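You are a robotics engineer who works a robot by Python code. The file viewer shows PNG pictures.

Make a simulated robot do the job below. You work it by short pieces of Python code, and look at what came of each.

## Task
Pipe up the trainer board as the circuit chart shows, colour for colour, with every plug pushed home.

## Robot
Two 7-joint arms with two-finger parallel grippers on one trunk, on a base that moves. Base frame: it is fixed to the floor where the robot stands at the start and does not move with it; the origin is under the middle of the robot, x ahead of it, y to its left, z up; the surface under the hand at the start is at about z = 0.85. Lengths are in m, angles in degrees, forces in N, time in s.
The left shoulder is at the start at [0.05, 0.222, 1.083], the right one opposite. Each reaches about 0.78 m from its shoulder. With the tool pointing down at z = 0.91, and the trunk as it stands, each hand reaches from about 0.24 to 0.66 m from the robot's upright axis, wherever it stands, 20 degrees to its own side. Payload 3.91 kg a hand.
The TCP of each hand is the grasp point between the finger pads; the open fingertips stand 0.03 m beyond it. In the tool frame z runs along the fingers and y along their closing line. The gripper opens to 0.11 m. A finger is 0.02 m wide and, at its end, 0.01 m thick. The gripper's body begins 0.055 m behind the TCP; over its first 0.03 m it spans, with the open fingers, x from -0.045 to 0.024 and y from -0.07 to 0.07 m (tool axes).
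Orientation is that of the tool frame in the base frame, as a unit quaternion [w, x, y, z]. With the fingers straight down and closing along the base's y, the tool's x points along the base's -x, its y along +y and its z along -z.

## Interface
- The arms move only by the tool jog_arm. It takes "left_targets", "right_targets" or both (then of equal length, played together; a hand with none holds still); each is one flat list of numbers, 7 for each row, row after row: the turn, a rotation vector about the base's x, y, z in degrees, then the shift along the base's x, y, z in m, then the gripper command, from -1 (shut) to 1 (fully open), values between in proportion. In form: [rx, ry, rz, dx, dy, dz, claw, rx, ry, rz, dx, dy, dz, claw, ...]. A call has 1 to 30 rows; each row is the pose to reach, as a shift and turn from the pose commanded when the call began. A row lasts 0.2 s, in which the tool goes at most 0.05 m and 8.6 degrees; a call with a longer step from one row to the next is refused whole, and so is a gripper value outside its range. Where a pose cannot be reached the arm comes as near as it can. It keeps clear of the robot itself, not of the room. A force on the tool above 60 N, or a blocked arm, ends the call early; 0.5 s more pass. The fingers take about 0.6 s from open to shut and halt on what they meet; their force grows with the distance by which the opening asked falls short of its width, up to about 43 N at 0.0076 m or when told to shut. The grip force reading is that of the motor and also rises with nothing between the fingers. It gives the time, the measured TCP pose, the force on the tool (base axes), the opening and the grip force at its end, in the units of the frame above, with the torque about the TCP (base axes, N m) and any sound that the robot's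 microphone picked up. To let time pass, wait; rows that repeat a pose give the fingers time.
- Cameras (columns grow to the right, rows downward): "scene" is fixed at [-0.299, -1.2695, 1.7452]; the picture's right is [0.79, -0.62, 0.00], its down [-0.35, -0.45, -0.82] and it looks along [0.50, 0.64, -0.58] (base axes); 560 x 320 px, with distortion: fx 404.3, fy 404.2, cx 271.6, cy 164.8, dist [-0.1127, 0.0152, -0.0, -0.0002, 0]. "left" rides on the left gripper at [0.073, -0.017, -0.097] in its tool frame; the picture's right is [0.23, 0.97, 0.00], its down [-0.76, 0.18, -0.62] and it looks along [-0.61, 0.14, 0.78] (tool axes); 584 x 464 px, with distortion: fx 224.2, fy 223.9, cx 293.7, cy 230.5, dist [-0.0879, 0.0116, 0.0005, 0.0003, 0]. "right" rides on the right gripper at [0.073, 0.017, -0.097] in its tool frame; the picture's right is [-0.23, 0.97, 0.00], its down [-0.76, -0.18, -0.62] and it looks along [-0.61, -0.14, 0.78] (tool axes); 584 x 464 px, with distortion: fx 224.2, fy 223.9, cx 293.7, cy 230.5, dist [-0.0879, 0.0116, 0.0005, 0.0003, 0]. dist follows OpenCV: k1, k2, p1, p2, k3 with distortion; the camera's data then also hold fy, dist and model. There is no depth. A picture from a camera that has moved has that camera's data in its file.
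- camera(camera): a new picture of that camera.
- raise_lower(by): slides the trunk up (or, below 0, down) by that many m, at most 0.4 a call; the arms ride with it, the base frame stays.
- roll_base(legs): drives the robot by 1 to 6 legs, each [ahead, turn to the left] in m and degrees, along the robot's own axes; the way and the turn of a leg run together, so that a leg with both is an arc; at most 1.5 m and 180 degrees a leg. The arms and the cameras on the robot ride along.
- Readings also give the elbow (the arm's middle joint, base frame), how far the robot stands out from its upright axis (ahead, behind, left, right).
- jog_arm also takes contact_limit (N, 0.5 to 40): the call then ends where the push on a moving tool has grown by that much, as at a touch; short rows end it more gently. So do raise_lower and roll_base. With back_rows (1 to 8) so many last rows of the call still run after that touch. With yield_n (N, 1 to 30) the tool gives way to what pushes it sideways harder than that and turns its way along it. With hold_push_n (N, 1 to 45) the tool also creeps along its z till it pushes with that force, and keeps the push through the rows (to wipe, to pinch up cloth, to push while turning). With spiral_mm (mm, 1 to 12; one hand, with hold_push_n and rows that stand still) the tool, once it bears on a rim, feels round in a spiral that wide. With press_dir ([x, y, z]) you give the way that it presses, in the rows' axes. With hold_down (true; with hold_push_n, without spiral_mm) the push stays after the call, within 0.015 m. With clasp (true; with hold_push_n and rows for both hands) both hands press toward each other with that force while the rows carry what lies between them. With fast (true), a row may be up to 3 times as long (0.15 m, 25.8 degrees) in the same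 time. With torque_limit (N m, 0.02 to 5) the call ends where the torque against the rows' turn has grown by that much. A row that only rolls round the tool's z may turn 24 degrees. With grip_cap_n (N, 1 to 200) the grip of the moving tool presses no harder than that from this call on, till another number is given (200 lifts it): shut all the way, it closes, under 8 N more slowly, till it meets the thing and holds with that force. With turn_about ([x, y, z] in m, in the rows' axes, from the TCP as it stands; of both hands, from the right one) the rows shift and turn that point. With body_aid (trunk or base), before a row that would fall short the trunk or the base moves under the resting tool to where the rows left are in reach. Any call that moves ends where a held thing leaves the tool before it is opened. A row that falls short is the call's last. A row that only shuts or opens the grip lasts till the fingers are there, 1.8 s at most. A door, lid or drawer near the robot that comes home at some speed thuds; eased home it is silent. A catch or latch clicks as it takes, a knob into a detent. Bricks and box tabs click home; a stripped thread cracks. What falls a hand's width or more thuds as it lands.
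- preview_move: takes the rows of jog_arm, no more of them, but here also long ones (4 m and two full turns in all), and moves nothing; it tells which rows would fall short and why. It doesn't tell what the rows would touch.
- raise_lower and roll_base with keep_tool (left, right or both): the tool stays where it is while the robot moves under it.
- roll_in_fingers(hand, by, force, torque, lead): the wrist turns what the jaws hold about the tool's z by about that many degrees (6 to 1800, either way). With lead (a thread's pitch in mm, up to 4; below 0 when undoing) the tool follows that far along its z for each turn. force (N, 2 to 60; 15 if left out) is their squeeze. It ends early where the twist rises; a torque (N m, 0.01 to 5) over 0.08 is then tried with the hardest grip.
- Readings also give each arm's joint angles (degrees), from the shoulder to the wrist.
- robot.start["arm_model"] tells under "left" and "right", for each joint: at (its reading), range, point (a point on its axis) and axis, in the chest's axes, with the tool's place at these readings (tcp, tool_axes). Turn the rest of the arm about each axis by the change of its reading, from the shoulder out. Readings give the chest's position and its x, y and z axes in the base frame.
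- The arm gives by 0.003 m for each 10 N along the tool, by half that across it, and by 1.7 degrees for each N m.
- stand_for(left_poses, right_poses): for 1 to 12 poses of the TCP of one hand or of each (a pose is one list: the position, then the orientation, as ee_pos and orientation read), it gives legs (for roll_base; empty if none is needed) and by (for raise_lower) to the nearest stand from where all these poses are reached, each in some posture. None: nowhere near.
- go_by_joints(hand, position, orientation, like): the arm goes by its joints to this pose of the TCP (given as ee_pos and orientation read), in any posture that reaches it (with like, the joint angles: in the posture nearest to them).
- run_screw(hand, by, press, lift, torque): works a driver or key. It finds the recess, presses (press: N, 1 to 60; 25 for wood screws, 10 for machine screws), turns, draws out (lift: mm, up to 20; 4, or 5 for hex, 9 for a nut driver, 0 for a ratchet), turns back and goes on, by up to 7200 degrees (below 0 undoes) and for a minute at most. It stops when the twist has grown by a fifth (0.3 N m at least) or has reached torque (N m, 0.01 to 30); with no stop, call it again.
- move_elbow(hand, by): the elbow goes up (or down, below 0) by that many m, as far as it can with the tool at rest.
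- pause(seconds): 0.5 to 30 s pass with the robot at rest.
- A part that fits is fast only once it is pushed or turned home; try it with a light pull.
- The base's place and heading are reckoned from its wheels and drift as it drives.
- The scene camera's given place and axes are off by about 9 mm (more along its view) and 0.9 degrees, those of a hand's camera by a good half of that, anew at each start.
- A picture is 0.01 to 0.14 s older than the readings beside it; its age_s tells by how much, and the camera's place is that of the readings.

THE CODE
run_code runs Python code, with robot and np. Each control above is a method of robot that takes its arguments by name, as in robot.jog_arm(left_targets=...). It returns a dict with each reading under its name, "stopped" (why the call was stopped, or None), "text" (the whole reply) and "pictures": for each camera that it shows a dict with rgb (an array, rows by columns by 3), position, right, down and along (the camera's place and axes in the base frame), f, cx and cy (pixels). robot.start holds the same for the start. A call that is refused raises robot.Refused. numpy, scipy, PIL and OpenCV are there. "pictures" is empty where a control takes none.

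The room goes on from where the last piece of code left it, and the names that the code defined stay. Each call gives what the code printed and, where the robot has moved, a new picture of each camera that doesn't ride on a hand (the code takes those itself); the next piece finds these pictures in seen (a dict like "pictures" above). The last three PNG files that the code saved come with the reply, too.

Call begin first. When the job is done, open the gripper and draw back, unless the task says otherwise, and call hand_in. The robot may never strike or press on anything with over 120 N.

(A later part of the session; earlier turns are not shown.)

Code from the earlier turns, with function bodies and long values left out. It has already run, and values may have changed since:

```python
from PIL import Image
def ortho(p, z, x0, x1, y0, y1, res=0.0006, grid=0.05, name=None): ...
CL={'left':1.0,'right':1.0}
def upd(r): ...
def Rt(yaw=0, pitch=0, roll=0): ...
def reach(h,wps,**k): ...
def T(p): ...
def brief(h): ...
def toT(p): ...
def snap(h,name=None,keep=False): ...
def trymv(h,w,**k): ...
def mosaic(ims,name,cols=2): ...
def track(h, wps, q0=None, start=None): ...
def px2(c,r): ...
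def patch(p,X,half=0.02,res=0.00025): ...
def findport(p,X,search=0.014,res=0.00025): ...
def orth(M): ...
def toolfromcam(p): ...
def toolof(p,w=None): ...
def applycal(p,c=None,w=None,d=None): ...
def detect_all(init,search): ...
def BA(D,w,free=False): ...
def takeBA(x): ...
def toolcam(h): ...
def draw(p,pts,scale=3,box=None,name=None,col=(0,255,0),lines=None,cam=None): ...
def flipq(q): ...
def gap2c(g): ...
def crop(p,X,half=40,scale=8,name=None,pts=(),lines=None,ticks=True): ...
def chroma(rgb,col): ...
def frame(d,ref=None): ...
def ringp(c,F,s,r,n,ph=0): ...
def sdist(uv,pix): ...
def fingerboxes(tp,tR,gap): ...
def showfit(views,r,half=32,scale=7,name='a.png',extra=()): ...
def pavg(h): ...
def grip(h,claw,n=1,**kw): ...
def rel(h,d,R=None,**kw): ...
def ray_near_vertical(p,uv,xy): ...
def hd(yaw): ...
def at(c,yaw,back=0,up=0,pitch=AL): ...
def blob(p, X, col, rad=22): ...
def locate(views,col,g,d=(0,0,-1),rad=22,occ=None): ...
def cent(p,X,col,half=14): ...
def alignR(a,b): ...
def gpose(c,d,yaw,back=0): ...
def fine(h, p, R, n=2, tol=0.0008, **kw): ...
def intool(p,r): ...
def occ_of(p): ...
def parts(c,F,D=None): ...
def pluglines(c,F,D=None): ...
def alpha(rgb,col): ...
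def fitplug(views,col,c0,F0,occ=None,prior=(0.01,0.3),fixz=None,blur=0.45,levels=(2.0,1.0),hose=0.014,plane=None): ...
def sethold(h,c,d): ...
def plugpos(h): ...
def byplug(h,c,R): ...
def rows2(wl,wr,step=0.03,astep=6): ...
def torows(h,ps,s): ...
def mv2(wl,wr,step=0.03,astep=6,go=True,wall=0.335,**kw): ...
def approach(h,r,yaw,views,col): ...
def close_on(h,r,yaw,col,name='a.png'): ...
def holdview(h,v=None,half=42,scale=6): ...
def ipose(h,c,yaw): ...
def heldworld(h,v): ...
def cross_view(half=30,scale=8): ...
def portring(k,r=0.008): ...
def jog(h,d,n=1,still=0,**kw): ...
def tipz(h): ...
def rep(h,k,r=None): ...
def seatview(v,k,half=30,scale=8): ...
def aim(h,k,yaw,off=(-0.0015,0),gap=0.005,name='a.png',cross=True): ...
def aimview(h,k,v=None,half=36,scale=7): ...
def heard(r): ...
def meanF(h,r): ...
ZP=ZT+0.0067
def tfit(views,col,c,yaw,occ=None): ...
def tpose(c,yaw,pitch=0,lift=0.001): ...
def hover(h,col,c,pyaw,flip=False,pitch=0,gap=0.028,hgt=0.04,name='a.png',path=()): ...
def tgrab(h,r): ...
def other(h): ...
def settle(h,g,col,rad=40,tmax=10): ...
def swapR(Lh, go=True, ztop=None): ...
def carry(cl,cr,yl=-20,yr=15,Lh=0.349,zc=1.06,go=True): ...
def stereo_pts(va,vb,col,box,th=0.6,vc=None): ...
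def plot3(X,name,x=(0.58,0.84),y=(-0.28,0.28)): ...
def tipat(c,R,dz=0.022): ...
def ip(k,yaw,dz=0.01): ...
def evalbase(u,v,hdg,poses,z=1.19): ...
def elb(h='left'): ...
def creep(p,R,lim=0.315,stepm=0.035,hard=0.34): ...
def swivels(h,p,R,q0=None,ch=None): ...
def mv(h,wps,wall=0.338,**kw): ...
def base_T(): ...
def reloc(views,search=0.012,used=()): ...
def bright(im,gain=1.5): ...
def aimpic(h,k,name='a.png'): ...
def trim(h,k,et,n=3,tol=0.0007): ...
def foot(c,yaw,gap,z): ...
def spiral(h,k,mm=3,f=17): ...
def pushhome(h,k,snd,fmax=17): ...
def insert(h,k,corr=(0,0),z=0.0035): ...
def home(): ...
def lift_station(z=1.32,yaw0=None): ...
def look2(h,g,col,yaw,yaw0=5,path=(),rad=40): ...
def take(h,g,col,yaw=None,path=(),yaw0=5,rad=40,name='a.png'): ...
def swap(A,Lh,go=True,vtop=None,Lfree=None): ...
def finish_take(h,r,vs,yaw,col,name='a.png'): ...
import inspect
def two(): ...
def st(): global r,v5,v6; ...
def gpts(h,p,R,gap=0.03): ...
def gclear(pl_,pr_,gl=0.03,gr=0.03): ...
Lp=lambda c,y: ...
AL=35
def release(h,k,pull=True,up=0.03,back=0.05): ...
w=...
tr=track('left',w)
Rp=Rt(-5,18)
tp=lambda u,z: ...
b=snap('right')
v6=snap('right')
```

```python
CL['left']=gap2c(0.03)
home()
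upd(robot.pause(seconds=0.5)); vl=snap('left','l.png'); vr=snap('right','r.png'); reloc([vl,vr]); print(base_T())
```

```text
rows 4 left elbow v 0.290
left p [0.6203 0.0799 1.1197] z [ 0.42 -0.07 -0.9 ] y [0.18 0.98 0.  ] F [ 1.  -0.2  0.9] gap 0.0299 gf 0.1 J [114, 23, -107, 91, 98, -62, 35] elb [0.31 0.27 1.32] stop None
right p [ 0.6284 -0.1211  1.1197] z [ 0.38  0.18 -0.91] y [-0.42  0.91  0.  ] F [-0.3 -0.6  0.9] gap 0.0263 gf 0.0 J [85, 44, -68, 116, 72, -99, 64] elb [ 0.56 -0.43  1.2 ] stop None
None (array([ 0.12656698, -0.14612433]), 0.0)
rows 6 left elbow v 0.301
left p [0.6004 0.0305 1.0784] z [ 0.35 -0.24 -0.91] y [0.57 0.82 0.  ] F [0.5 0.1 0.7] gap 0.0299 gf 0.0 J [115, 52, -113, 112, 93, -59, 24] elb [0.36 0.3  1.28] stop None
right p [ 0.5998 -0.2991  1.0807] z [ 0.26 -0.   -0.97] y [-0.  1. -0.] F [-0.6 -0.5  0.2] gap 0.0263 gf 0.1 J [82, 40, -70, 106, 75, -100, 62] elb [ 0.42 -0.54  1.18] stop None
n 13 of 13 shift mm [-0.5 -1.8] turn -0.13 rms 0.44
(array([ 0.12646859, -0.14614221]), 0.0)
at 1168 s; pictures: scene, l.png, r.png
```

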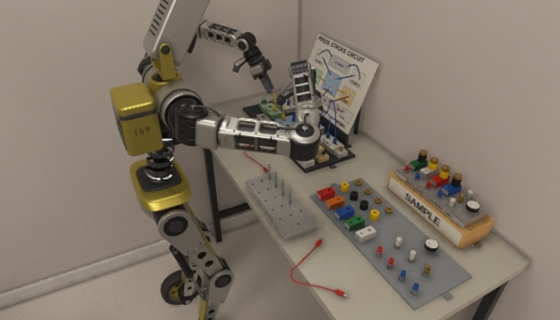

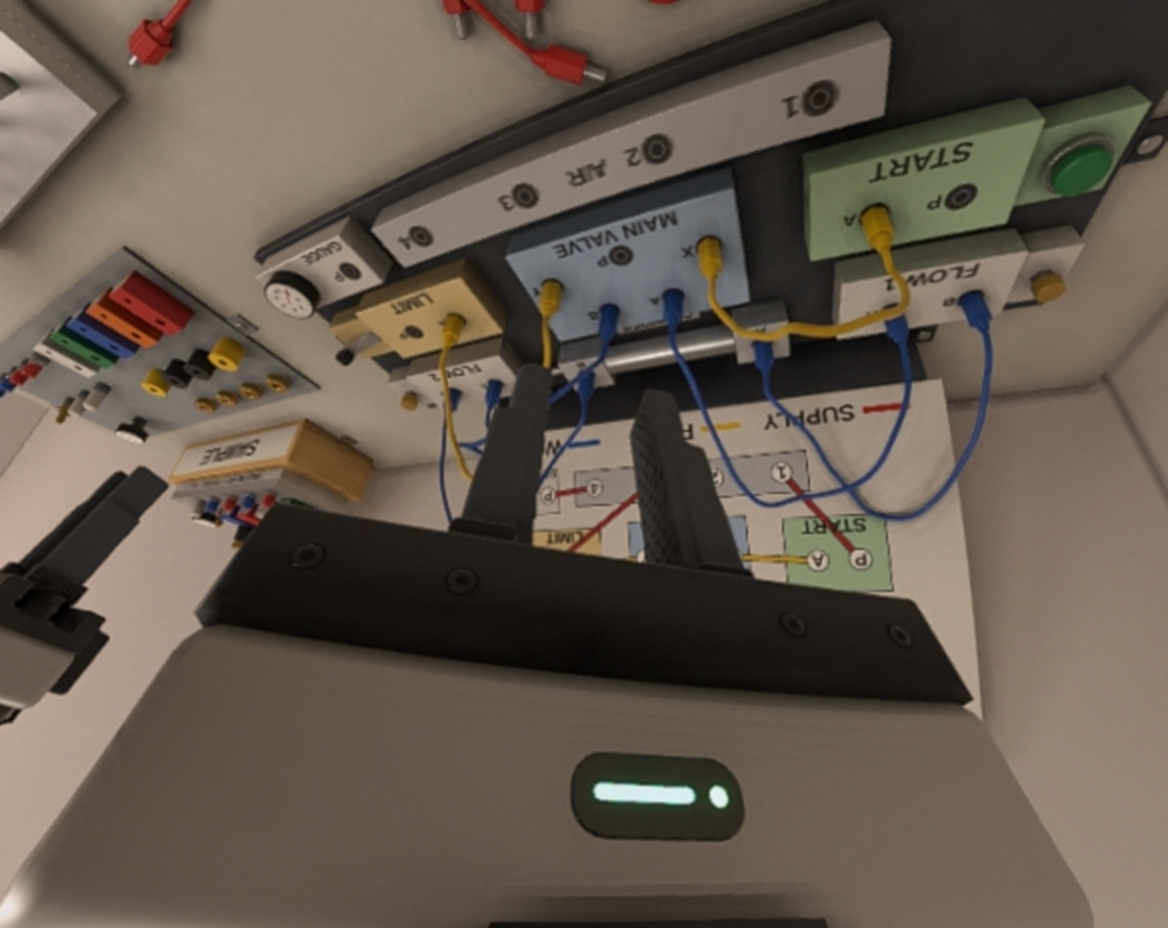

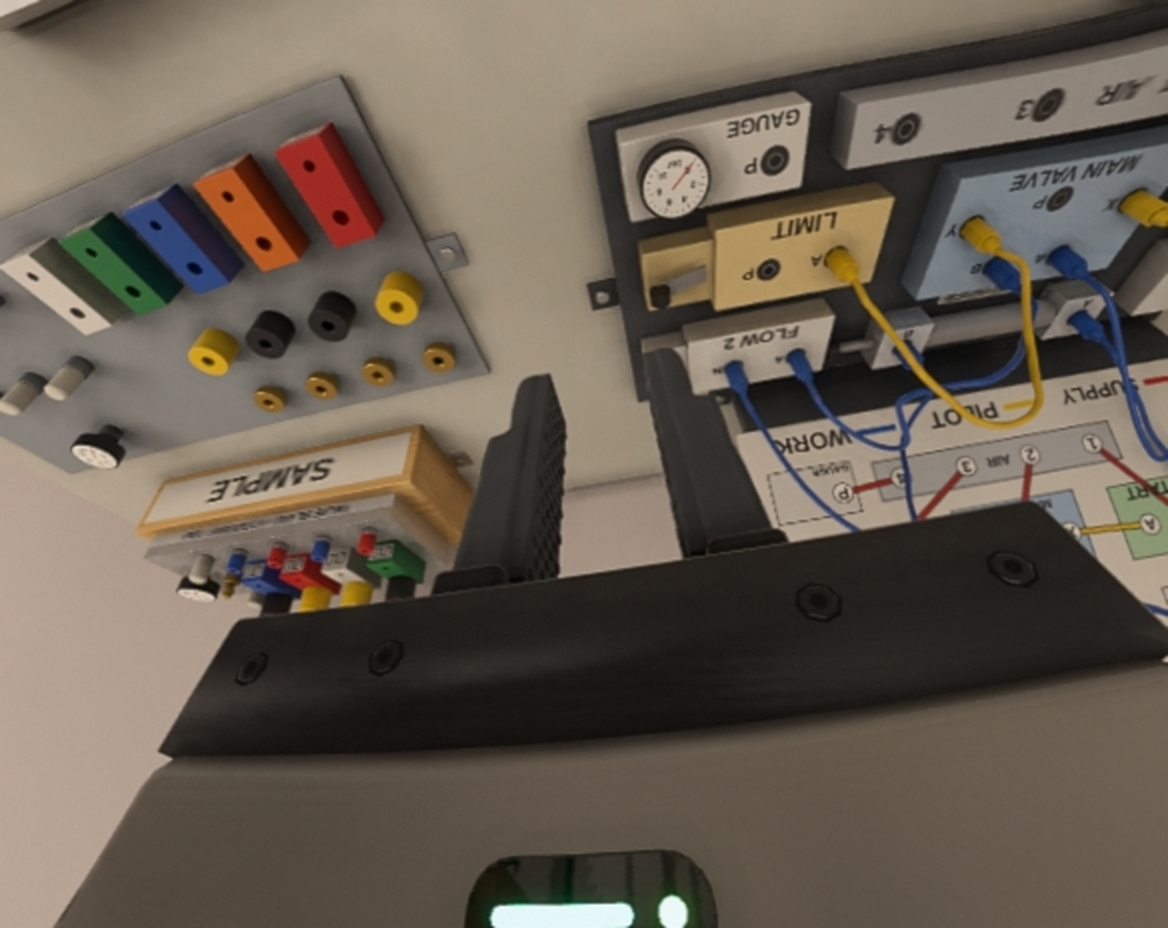

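```python
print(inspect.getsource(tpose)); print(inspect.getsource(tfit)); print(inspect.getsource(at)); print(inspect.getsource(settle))
mv2([([0.60,0.10,1.12],Rt(-35,28))],[([0.55,-0.13,1.04],Rt(10,3))])
upd(robot.pause(seconds=0.5)); vr=snap('right')
_=ortho(vr,0.856,0.36,0.64,-0.32,0.14,res=0.0004,name='a.png')
for yaw in (-60,-75,-90,90):
    w=[([0.50,-0.2,1.0],Rt(yaw/2,0)),(tpose([0.465,-0.208,ZP],yaw,0)[0]+[0,0,0.04],Rt(yaw,0)),tpose([0.465,-0.208,ZP],yaw,0)]
    print(yaw,reach('right',w),np.round(track('right',w)[-1][0]))
```

```text
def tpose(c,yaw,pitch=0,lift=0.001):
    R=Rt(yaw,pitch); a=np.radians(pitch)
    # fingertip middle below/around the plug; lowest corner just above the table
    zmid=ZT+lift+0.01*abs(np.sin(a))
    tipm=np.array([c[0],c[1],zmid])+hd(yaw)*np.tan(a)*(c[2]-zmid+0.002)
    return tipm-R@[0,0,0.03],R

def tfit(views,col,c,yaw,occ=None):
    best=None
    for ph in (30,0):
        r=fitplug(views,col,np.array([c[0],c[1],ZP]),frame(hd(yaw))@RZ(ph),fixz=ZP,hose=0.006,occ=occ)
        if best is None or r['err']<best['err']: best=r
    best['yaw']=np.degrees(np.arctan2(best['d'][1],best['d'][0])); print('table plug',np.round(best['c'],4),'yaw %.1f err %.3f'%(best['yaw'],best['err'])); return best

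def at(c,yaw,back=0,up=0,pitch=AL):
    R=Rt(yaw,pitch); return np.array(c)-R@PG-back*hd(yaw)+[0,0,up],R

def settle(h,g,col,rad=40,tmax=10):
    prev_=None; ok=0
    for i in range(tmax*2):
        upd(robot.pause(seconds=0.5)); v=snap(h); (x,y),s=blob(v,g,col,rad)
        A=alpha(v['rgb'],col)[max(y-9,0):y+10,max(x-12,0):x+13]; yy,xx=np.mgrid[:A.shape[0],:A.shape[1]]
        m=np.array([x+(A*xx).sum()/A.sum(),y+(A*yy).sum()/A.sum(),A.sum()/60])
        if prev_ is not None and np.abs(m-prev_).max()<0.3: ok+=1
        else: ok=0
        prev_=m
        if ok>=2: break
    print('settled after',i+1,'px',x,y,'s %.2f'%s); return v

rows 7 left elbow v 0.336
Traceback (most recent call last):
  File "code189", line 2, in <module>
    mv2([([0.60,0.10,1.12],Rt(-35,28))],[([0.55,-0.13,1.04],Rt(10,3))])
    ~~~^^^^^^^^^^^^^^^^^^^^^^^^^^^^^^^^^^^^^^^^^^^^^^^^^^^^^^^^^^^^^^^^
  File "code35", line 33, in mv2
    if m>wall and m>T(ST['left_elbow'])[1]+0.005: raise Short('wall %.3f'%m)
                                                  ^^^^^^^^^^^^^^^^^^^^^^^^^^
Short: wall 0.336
at 1168 s; pictures: scene
```

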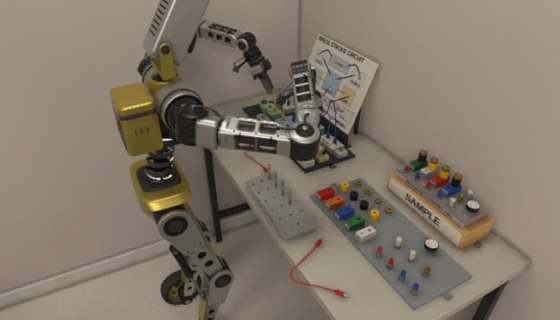

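```python
mv2([([0.61,0.07,1.10],Rt(-35,28))],[([0.55,-0.14,1.04],Rt(10,3))])
upd(robot.pause(seconds=0.5)); vr=snap('right')
_=ortho(vr,0.856,0.36,0.64,-0.32,0.14,res=0.0004,name='a.png')
for yaw in (-60,-75,-90,90):
    w=[([0.50,-0.2,1.0],Rt(yaw/2,0)),(tpose([0.465,-0.208,ZP],yaw,0)[0]+[0,0,0.04],Rt(yaw,0)),tpose([0.465,-0.208,ZP],yaw,0)]
    print(yaw,reach('right',w),np.round(track('right',w)[-1][0]))
```

```text
rows 6 left elbow v 0.322
left p [0.6101 0.0693 1.1011] z [ 0.39 -0.27 -0.88] y [ 0.57  0.82 -0.  ] F [-0.5  0.1  0. ] gap 0.0299 gf 0.1 J [116, 59, -111, 110, 95, -60, 15] elb [0.33 0.32 1.28] stop None
right p [ 0.5489 -0.1411  1.0396] z [ 0.06  0.01 -1.  ] y [-0.17  0.99 -0.  ] F [0.9 0.2 0.2] gap 0.0263 gf 0.2 J [82, 14, -78, 94, 80, -99, 69] elb [ 0.47 -0.42  1.18] stop None
-60 (True, 'every row is in reach') [ 60.  28. -86. 112.  62. -90. 143.]
-75 (True, 'every row is in reach') [ 59.  28. -85. 112.  61. -91. 157.]
-90 (True, 'every row is in reach') [ 58.  28. -83. 112.  60. -92. 172.]
90 (True, 'every row is in reach') [ 68.  28. -95. 112.  66. -83.  -4.]
at 1171 s; pictures: scene, a.png
```

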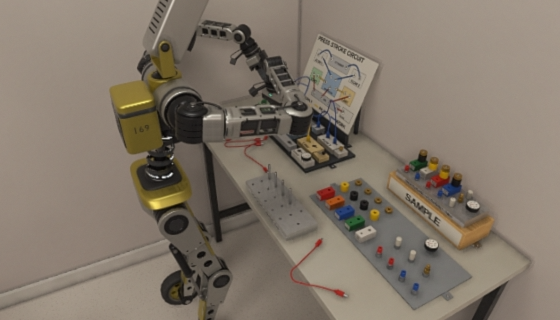

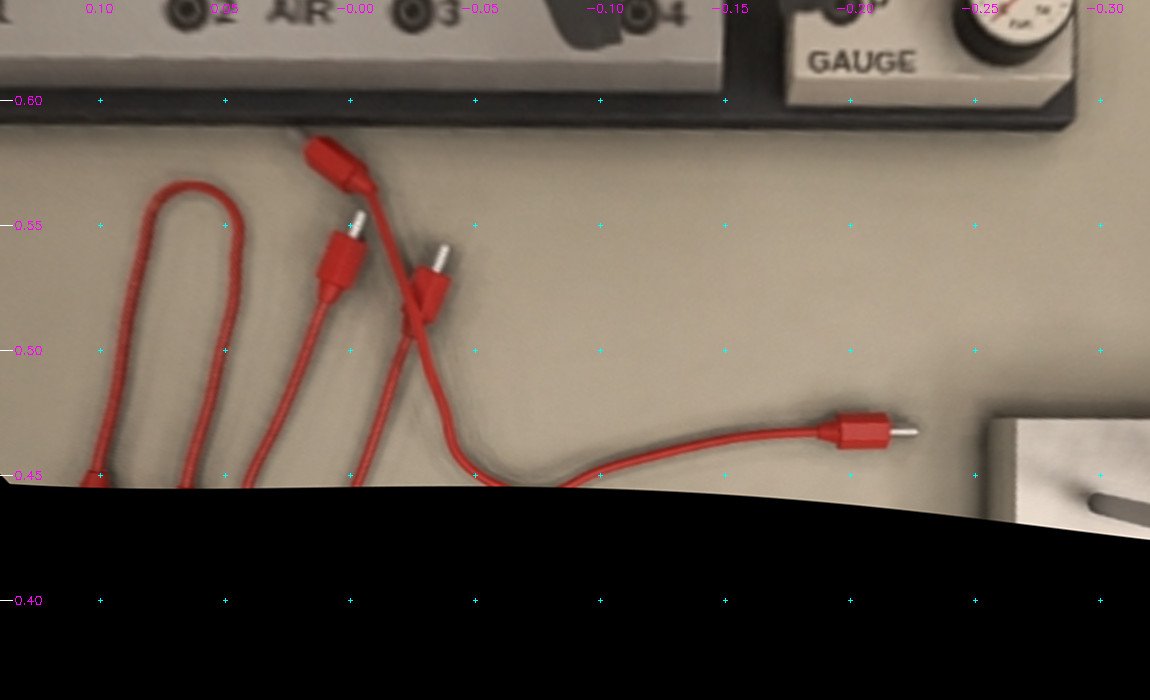

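```python
r=hover('right','r',(0.467,-0.205),-89,path=[([0.50,-0.2,1.0],Rt(-40,0))])
```

```text
right p [ 0.4691 -0.2032  0.9207] z [-0.  0. -1.] y [ 1.    0.02 -0.  ] F [-1.5 -0.2  0.1] gap 0.0281 gf 0.1 J [61, 27, -79, 114, 65, -97, 172] elb [ 0.42 -0.49  1.08] stop None
table plug [ 0.4681 -0.2061  0.8567] yaw -88.5 err 0.066
at 1174 s; pictures: scene, a.png
```

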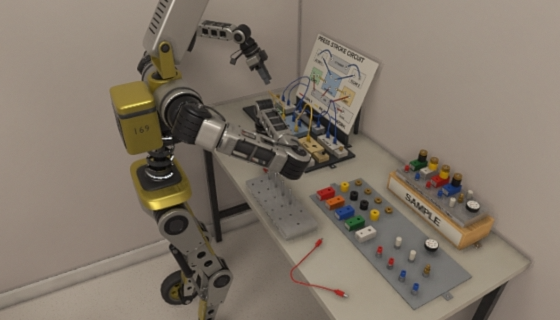

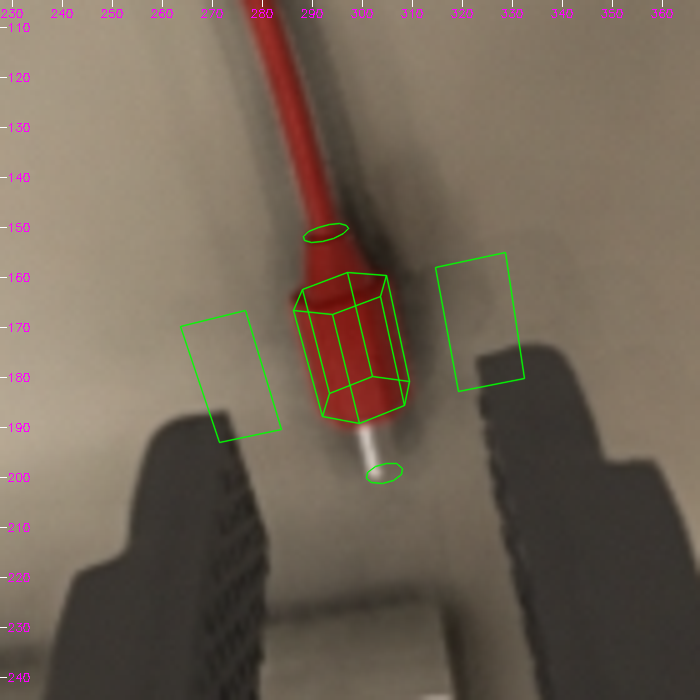

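```python
ok=tgrab('right',r); print(ok)
if ok:
    lift_station()
    upd(robot.pause(seconds=1.0)); vl=snap('left','l.png')
```

```text
fine err [ 0.5 -0.9 -0.7] deg 0.33
down [ 0.5  0.9 -0.5] True
right p [ 0.4683 -0.2054  0.8802] z [ 0. -0. -1.] y [1.   0.03 0.  ] F [-0.7  1.   0.4] gap 0.0134 gf 43.1 J [58, 28, -83, 112, 60, -92, 170] elb [ 0.41 -0.49  1.07] stop None
hold right [-0.0011  0.      0.0238] alpha -89.9
True
right p [ 0.5697 -0.1499  1.3294] z [ 0.84  0.39 -0.38] y [-0.42  0.91  0.  ] F [-0.1 -1.1 -0.3] gap 0.0134 gf 43.4 J [124, 32, -85, 119, 62, -69, 75] elb [ 0.39 -0.51  1.36] stop None
at 1188 s; pictures: scene, l.png
```

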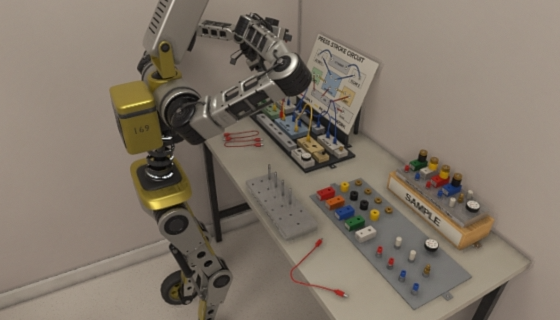

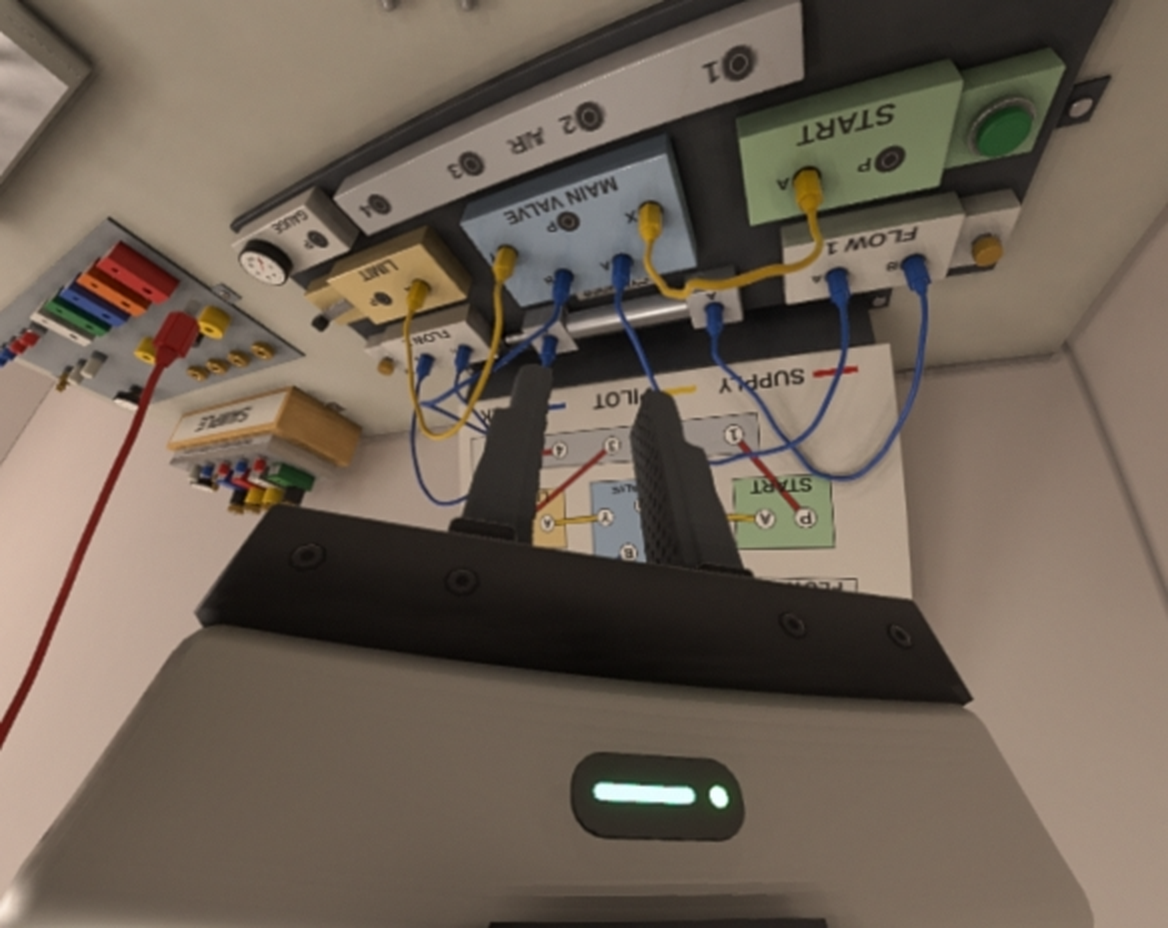

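```python
print(AL)
take('left',plugpos('right')+[-0.012,-0.018,-0.285],'r')
print(plugpos('right')-plugpos('left'))
```

```text
35
settled after 3 px 303 225 s 0.74
plug [ 0.5731 -0.1392  1.0339] d [-0.002  0.04  -0.999] tilt 2.3 err 0.110
guess off [-5. 19. -2.]
fine err [ 0.1 -1.1  0.3] deg 0.55
moved [-0.  -0.  -0.4] d [-0.007  0.038 -0.999] err 0.102 in tool [[0.0057, 0.0001, 0.0256], [0.5681, -0.0104, 0.8229]]
left p [ 0.5695 -0.1313  1.0585] z [ 0.22 -0.49 -0.84] y [0.93 0.38 0.02] F [ 0.5 -1.1  0.2] gap 0.0133 gf 42.7 J [108, 33, -110, 110, 97, -44, 7] elb [0.42 0.23 1.28] stop None
hold left [0.0058 0.     0.0256] alpha 34.7
[ 0.01557156 -0.00149901  0.28559925]
at 1204 s; pictures: scene, a.png
```

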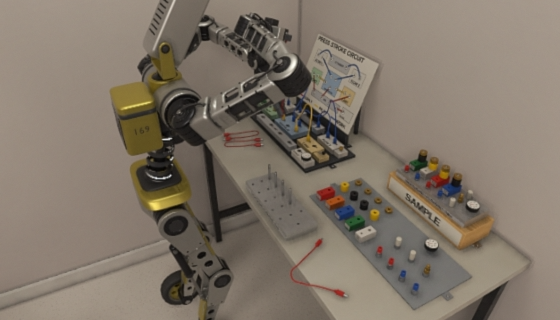

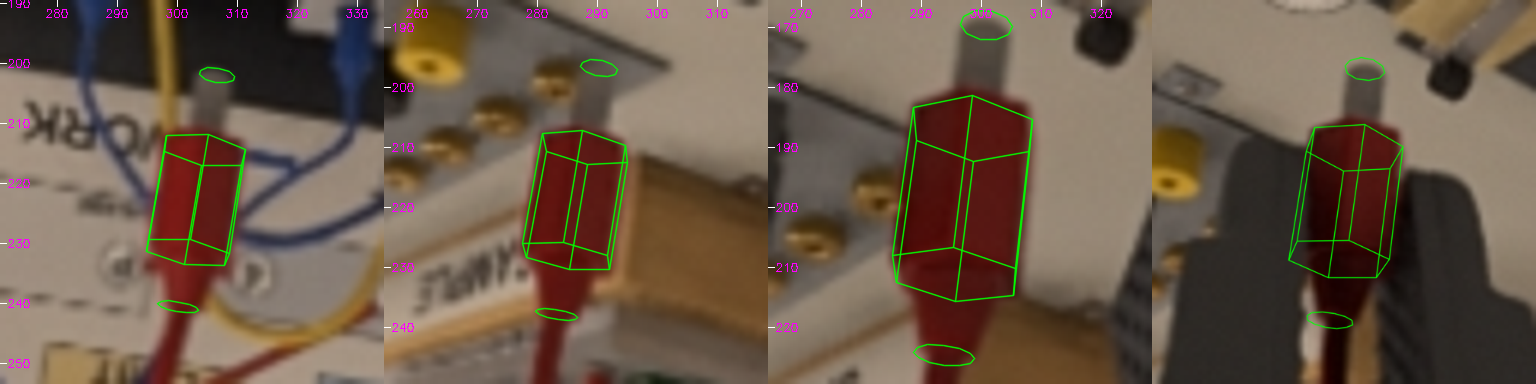

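```python
g=swap('right',0.287); print(g)
upd(robot.pause(seconds=1.0)); vr=snap('right'); _=draw(vr,[g],2,name='a.png')
```

```text
span 0.191..0.268 end 0.210; rows 23 left elbow v 0.250
left p [ 0.5785 -0.0665  1.2342] z [ 0.06 -0.37 -0.93] y [ 0.99  0.17 -0.01] F [-0.1 -0.7 -0.4] gap 0.0133 gf 43.2 J [122, 34, -97, 89, 125, -81, -24] elb [0.4  0.23 1.35] stop None
right p [ 0.5807 -0.2053  1.0754] z [-0.01  0.09 -1.  ] y [0.98 0.17 0.  ] F [ 0.6 -0.8 -0.2] gap 0.0134 gf 43.1 J [104, 25, -99, 92, 105, -82, 145] elb [ 0.45 -0.48  1.28] stop None
right p [ 0.5807 -0.2053  1.0754] z [-0.01  0.09 -1.  ] y [0.98 0.17 0.  ] F [0.7 0.2 0. ] gap 0.0405 gf 0.1 J [104, 25, -99, 92, 105, -82, 145] elb [ 0.45 -0.48  1.28] stop None
[ 0.59437955 -0.11574917  1.00847516]
at 1216 s; pictures: scene, a.png
```

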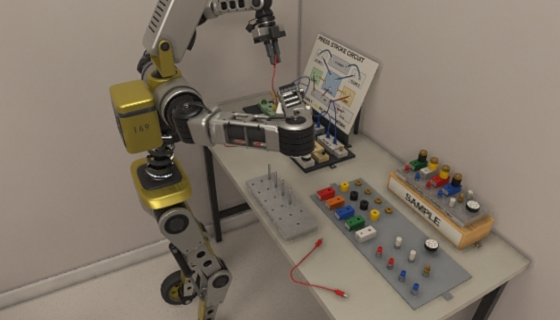

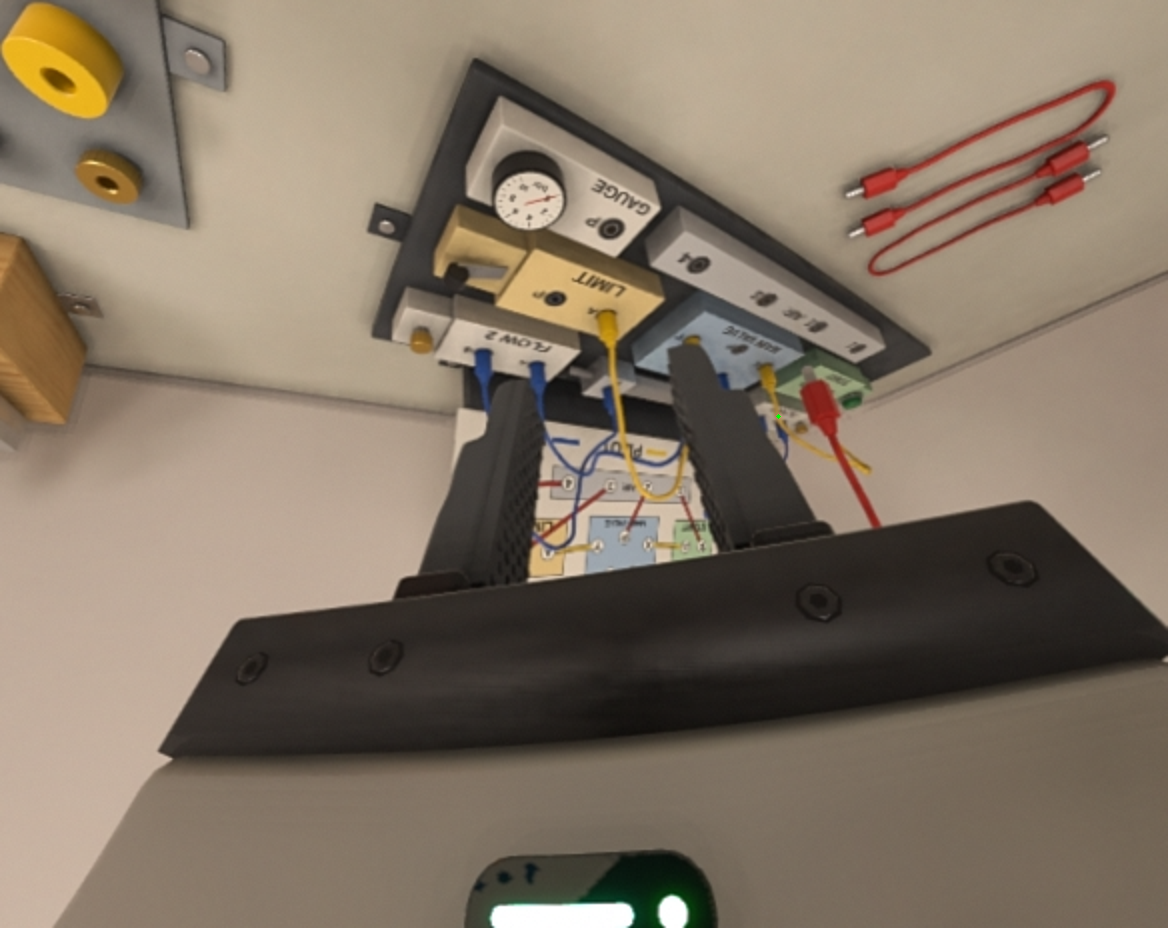

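```python
take('right',g+[-0.018,0,0],'r',yaw=62)
print(plugpos('right')-plugpos('left'))
```

```text
settled after 3 px 310 223 s 0.78
plug [ 0.5711 -0.117   1.0126] d [ 0.085  0.061 -0.995] tilt 6.0 err 0.072
guess off [-5. -1.  4.]
fine err [-1.7  0.5 -0.9] deg 0.49
moved [-0.6  0.  -0.4] d [ 0.084  0.061 -0.995] err 0.110 in tool [[0.0043, -0.0013, 0.0252], [0.5684, 0.0028, 0.8228]]
fine err [-0.7  0.1  0.5] deg 0.28
right p [ 0.5628 -0.1278  1.0347] z [ 0.34  0.56 -0.76] y [-0.88  0.47 -0.05] F [-0.5 -0.4  0.4] gap 0.0133 gf 42.6 J [95, 32, -103, 114, 68, -42, 30] elb [ 0.44 -0.51  1.23] stop None
hold right [0.0053 0.     0.0261] alpha 35.2
[-0.01029547 -0.04560051 -0.19723542]
at 1226 s; pictures: scene, a.png
```

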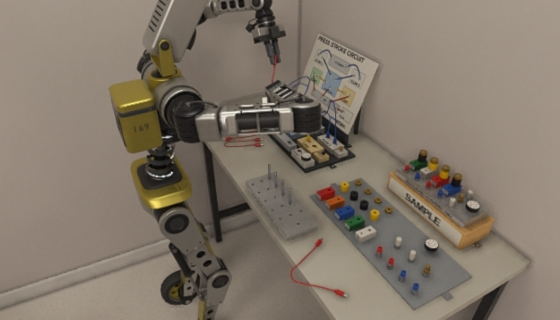

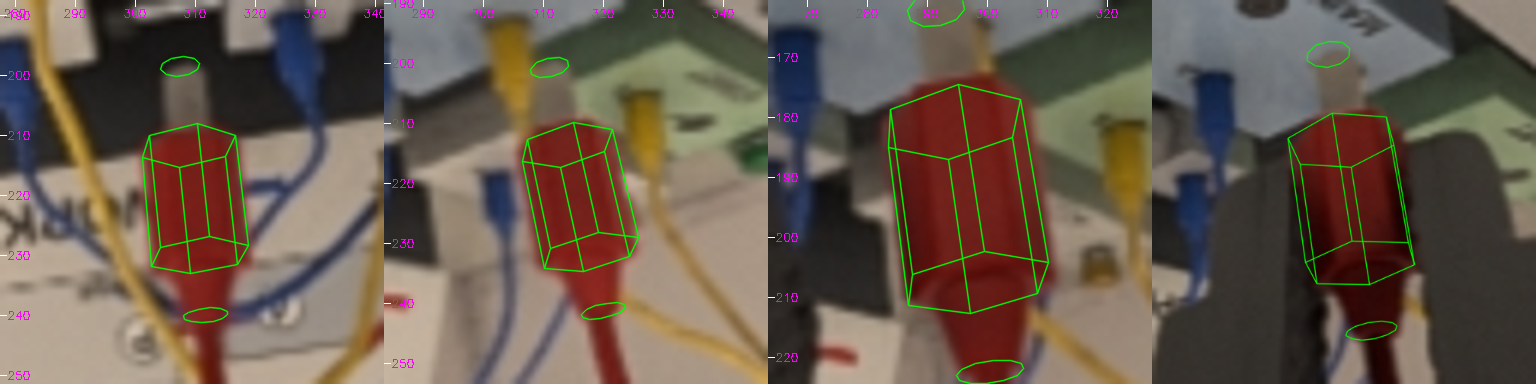

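```python
mv2([ipose('left',[0.585,-0.035,1.15],-62),ipose('left',[0.60,-0.01,1.07],-35),ipose('left',[0.61,0.04,1.06],-25)],[ipose('right',[0.58,-0.178,1.04],55),ipose('right',[0.59,-0.185,1.06],38),ipose('right',[0.59,-0.135,1.06],35)])
r=upd(robot.roll_base(legs=[[0.02,0],[0,22]],keep_tool='both')); print(r['stopped'],base_T()); brief('left'); brief('right')
print(plugpos('left'),plugpos('right'))
upd(robot.pause(seconds=0.5)); vl=snap('left','l.png'); vr=snap('right'); reloc([vl,vr])
```

```text
span 0.170..0.189 end 0.176; rows 11 left elbow v 0.318
left p [0.6015 0.043  1.0838] z [ 0.52 -0.24 -0.82] y [ 0.42  0.91 -0.  ] F [-0.5 -0.5 -0.2] gap 0.0133 gf 43.5 J [117, 58, -118, 120, 78, -52, 42] elb [0.34 0.32 1.29] stop None
right p [ 0.5833 -0.1409  1.0866] z [ 0.47  0.33 -0.82] y [-0.57  0.82  0.  ] F [0.3 0.3 0.7] gap 0.0133 gf 43.2 J [103, 27, -100, 113, 70, -60, 59] elb [ 0.44 -0.49  1.28] stop None
None (array([ 0.14387427, -0.14460527]), 22.1)
left p [0.6017 0.0426 1.0839] z [ 0.51 -0.24 -0.83] y [0.42 0.91 0.  ] F [-0.4 -1.3 -0.8] gap 0.0133 gf 42.8 J [110, 27, -110, 103, 87, -46, 34] elb [0.3  0.29 1.31] stop None
right p [ 0.5831 -0.1406  1.0866] z [ 0.47  0.33 -0.82] y [-0.57  0.82  0.  ] F [-0.2  0.2  0.3] gap 0.0133 gf 42.9 J [109, 57, -104, 137, 65, -71, 73] elb [ 0.52 -0.49  1.27] stop None
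[0.61052184 0.0385466  1.05947955] [ 0.59193461 -0.13442615  1.06221509]
n 15 of 15 shift mm [ 1.  -1.2] turn -0.21 rms 1.09
at 1234 s; pictures: scene, l.png
```

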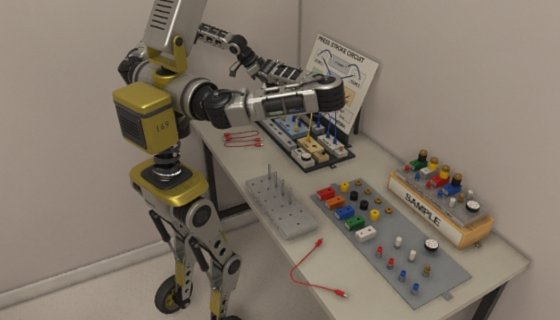

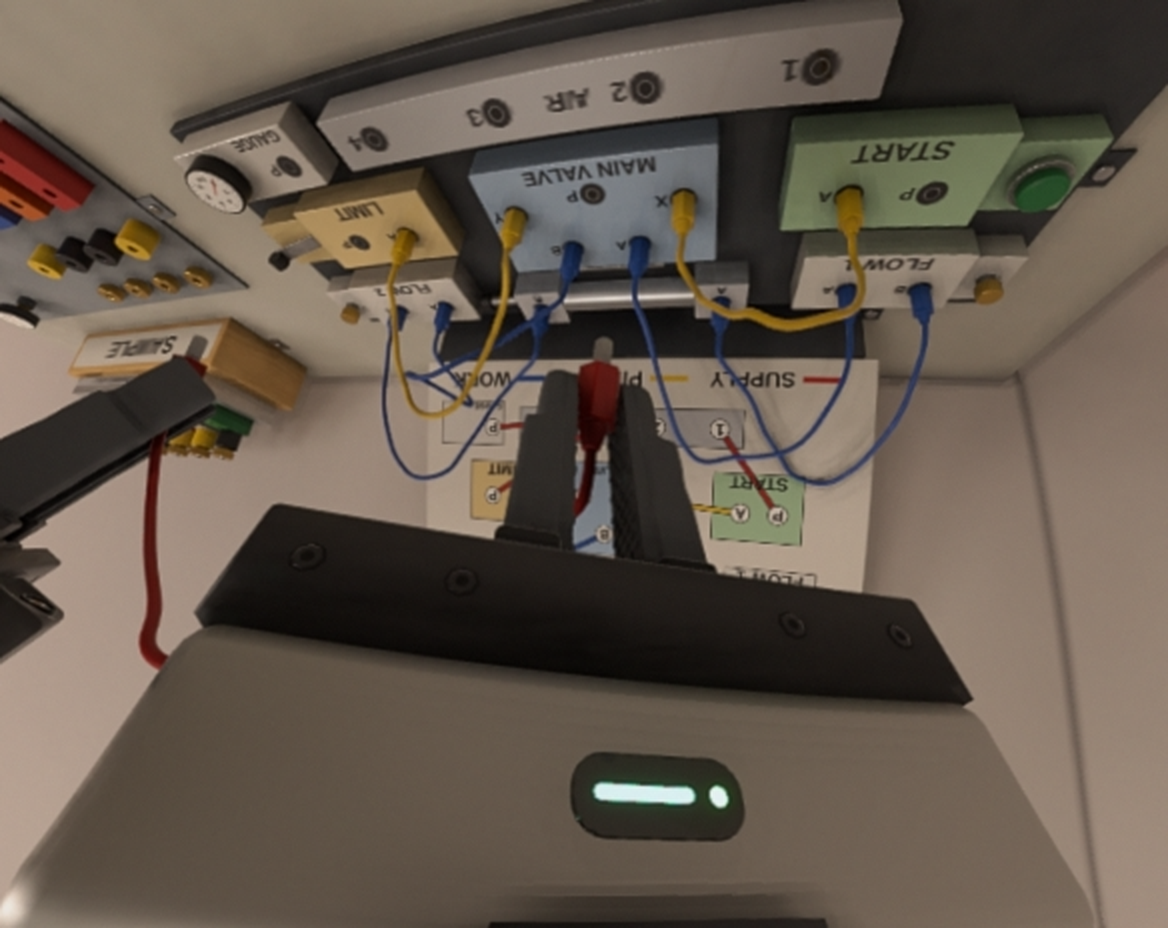

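```python
wl=[ipose('left',[0.61,0.19,1.05],-20),ipose('left',[0.625,0.205,0.96],-15),ipose('left',[0.688,0.198,0.935],-12)]
wr=[ipose('right',[0.575,0.015,1.05],35),ipose('right',[0.575,0.03,0.97],35),ipose('right',[0.585,0.045,0.965],35)]
print([gclear(a,b,0.013,0.013) for a,b in zip(wl,wr)])
mv2(wl,wr,step=0.02)
aim('left','SP',-12,off=(0,-0.0005)); aimpic('left','SP'); _=snap('right','r.png')
```

```text
[np.float64(0.07102038655135862), np.float64(0.0721308215478773), np.float64(0.07472521543911664)]
span 0.174..0.187 end 0.187; rows 17 left elbow v 0.341
Traceback (most recent call last):
  File "code197", line 4, in <module>
    mv2(wl,wr,step=0.02)
    ~~~^^^^^^^^^^^^^^^^^
  File "code35", line 33, in mv2
    if m>wall and m>T(ST['left_elbow'])[1]+0.005: raise Short('wall %.3f'%m)
                                                  ^^^^^^^^^^^^^^^^^^^^^^^^^^
Short: wall 0.341
at 1234 s; pictures: scene
```

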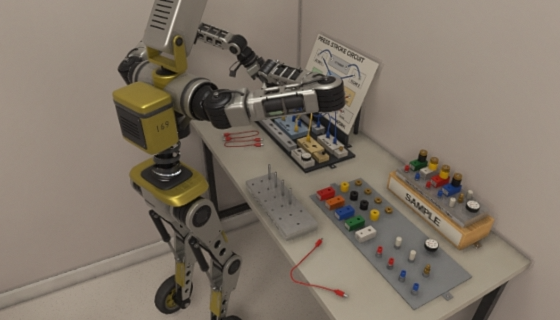

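```python
wl=[ipose('left',[0.645,0.18,1.06],-20),ipose('left',[0.655,0.198,0.97],-15),ipose('left',[0.688,0.198,0.935],-12)]
wr=[ipose('right',[0.575,0.01,1.05],35),ipose('right',[0.57,0.035,0.97],35),ipose('right',[0.585,0.048,0.965],35)]
mv2(wl,wr,step=0.02)
aim('left','SP',-12,off=(0,-0.0005)); aimpic('left','SP'); _=snap('right','r.png')
```

```text
span 0.174..0.184 end 0.184; rows 16 left elbow v 0.324
left p [0.6783 0.1984 0.9599] z [ 0.55 -0.12 -0.82] y [ 0.21  0.98 -0.  ] F [ 0.6 -0.7  0.1] gap 0.0133 gf 43.3 J [90, 29, -112, 72, 90, -35, 14] elb [0.31 0.3  1.22] stop None
right p [0.5758 0.0414 0.9871] z [ 0.47  0.33 -0.82] y [-0.57  0.82  0.  ] F [0.2 0.5 0.1] gap 0.0133 gf 42.9 J [93, 16, -108, 106, 50, -68, 90] elb [ 0.57 -0.28  1.23] stop None
fine err [ 0.4  0.2 -0.3] deg 0.25
tip-port mm [ 0.3 -0.5  4.8] F [ 0.1  0.3 -1.1] gap 0.0133 | None | []
at 1239 s; pictures: scene, a.png, r.png
```

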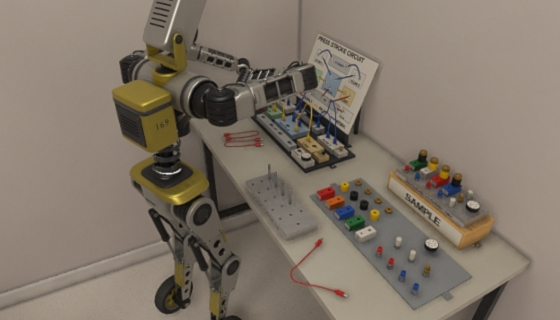

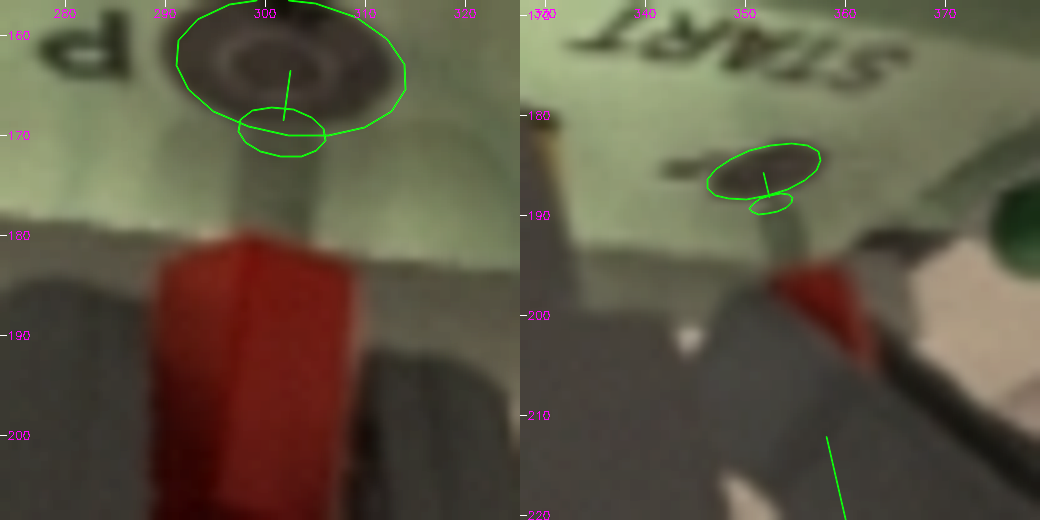

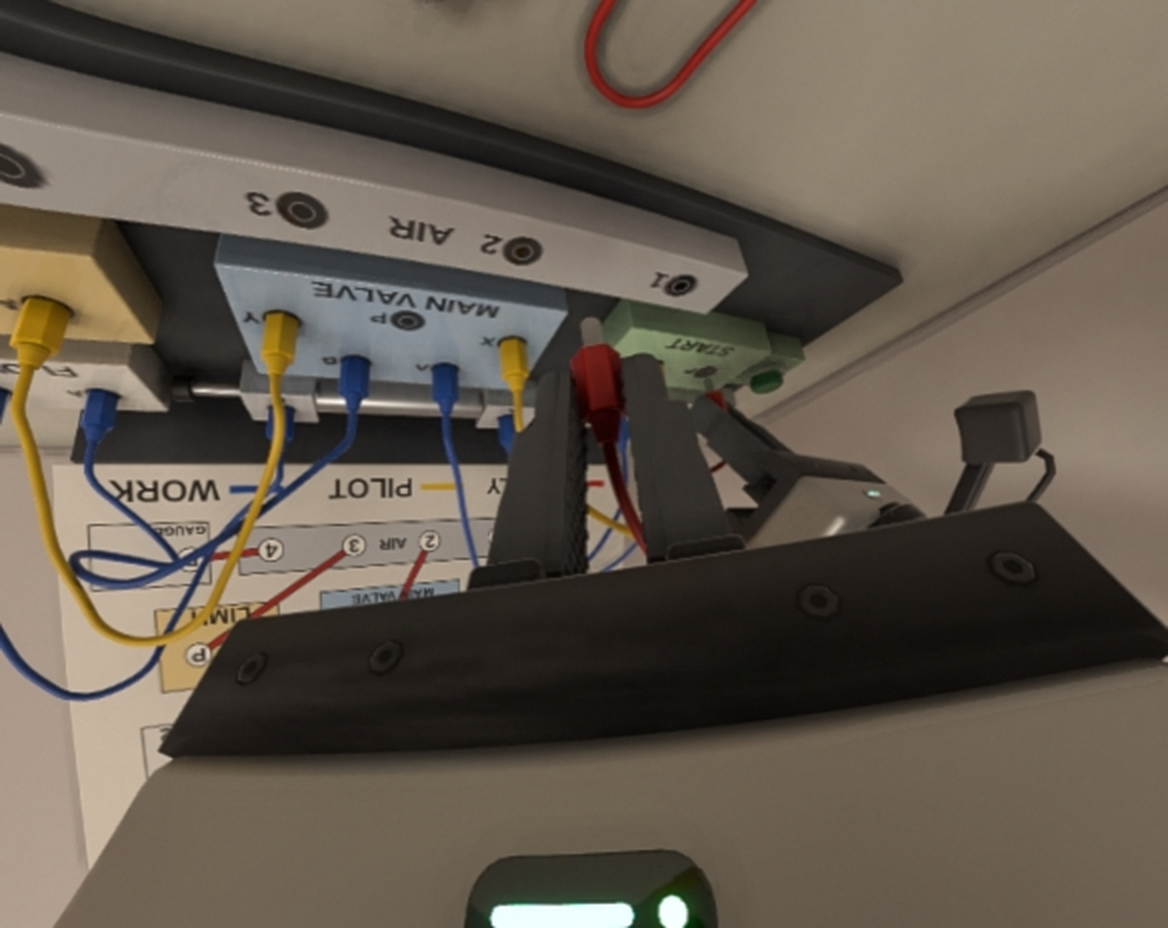

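```python
ok=insert('left','SP',corr=(0.0003,-0.0009))
if ok:
    im=release('left','SP',up=0.02,back=0.05); Image.fromarray(im).save('a.png')
vl=snap('left','l.png'); vr=snap('right','r.png')
```

```text
trim e [ 0.4 -1.1  3.1] target [ 0.4 -1.4  3.5]
first [-1.2 -1.8 -2.3] touch
['the left tool went since the first touch: [-0.0006, -0.0002, -0.0066]', 'heard: snap', 'stopped in row 3 (left hand): it sank and bears again, or is held from two sides; the commanded pose is now the measured one']
tip-port mm [ -1.1  -1.  -12.8] F [-1.1 -1.8  0.7] gap 0.0133 | stopped in row 3 (left hand): it sank and bears again, or is held from two sides; the commanded pose is now the measured one | ['heard: snap']
SP ok ['heard: snap'] e [ -0.9  -0.9 -12.3] F [-7.2 -1.8 18.8] -12.4:6 -12.3:10 -12.3:16 -12.3:18
pull -1.9 N: depth -12.3 -> -12.3; F now [-1.4  0.1  3.5]
at 1255 s; pictures: scene, a.png, l.png, r.png
```

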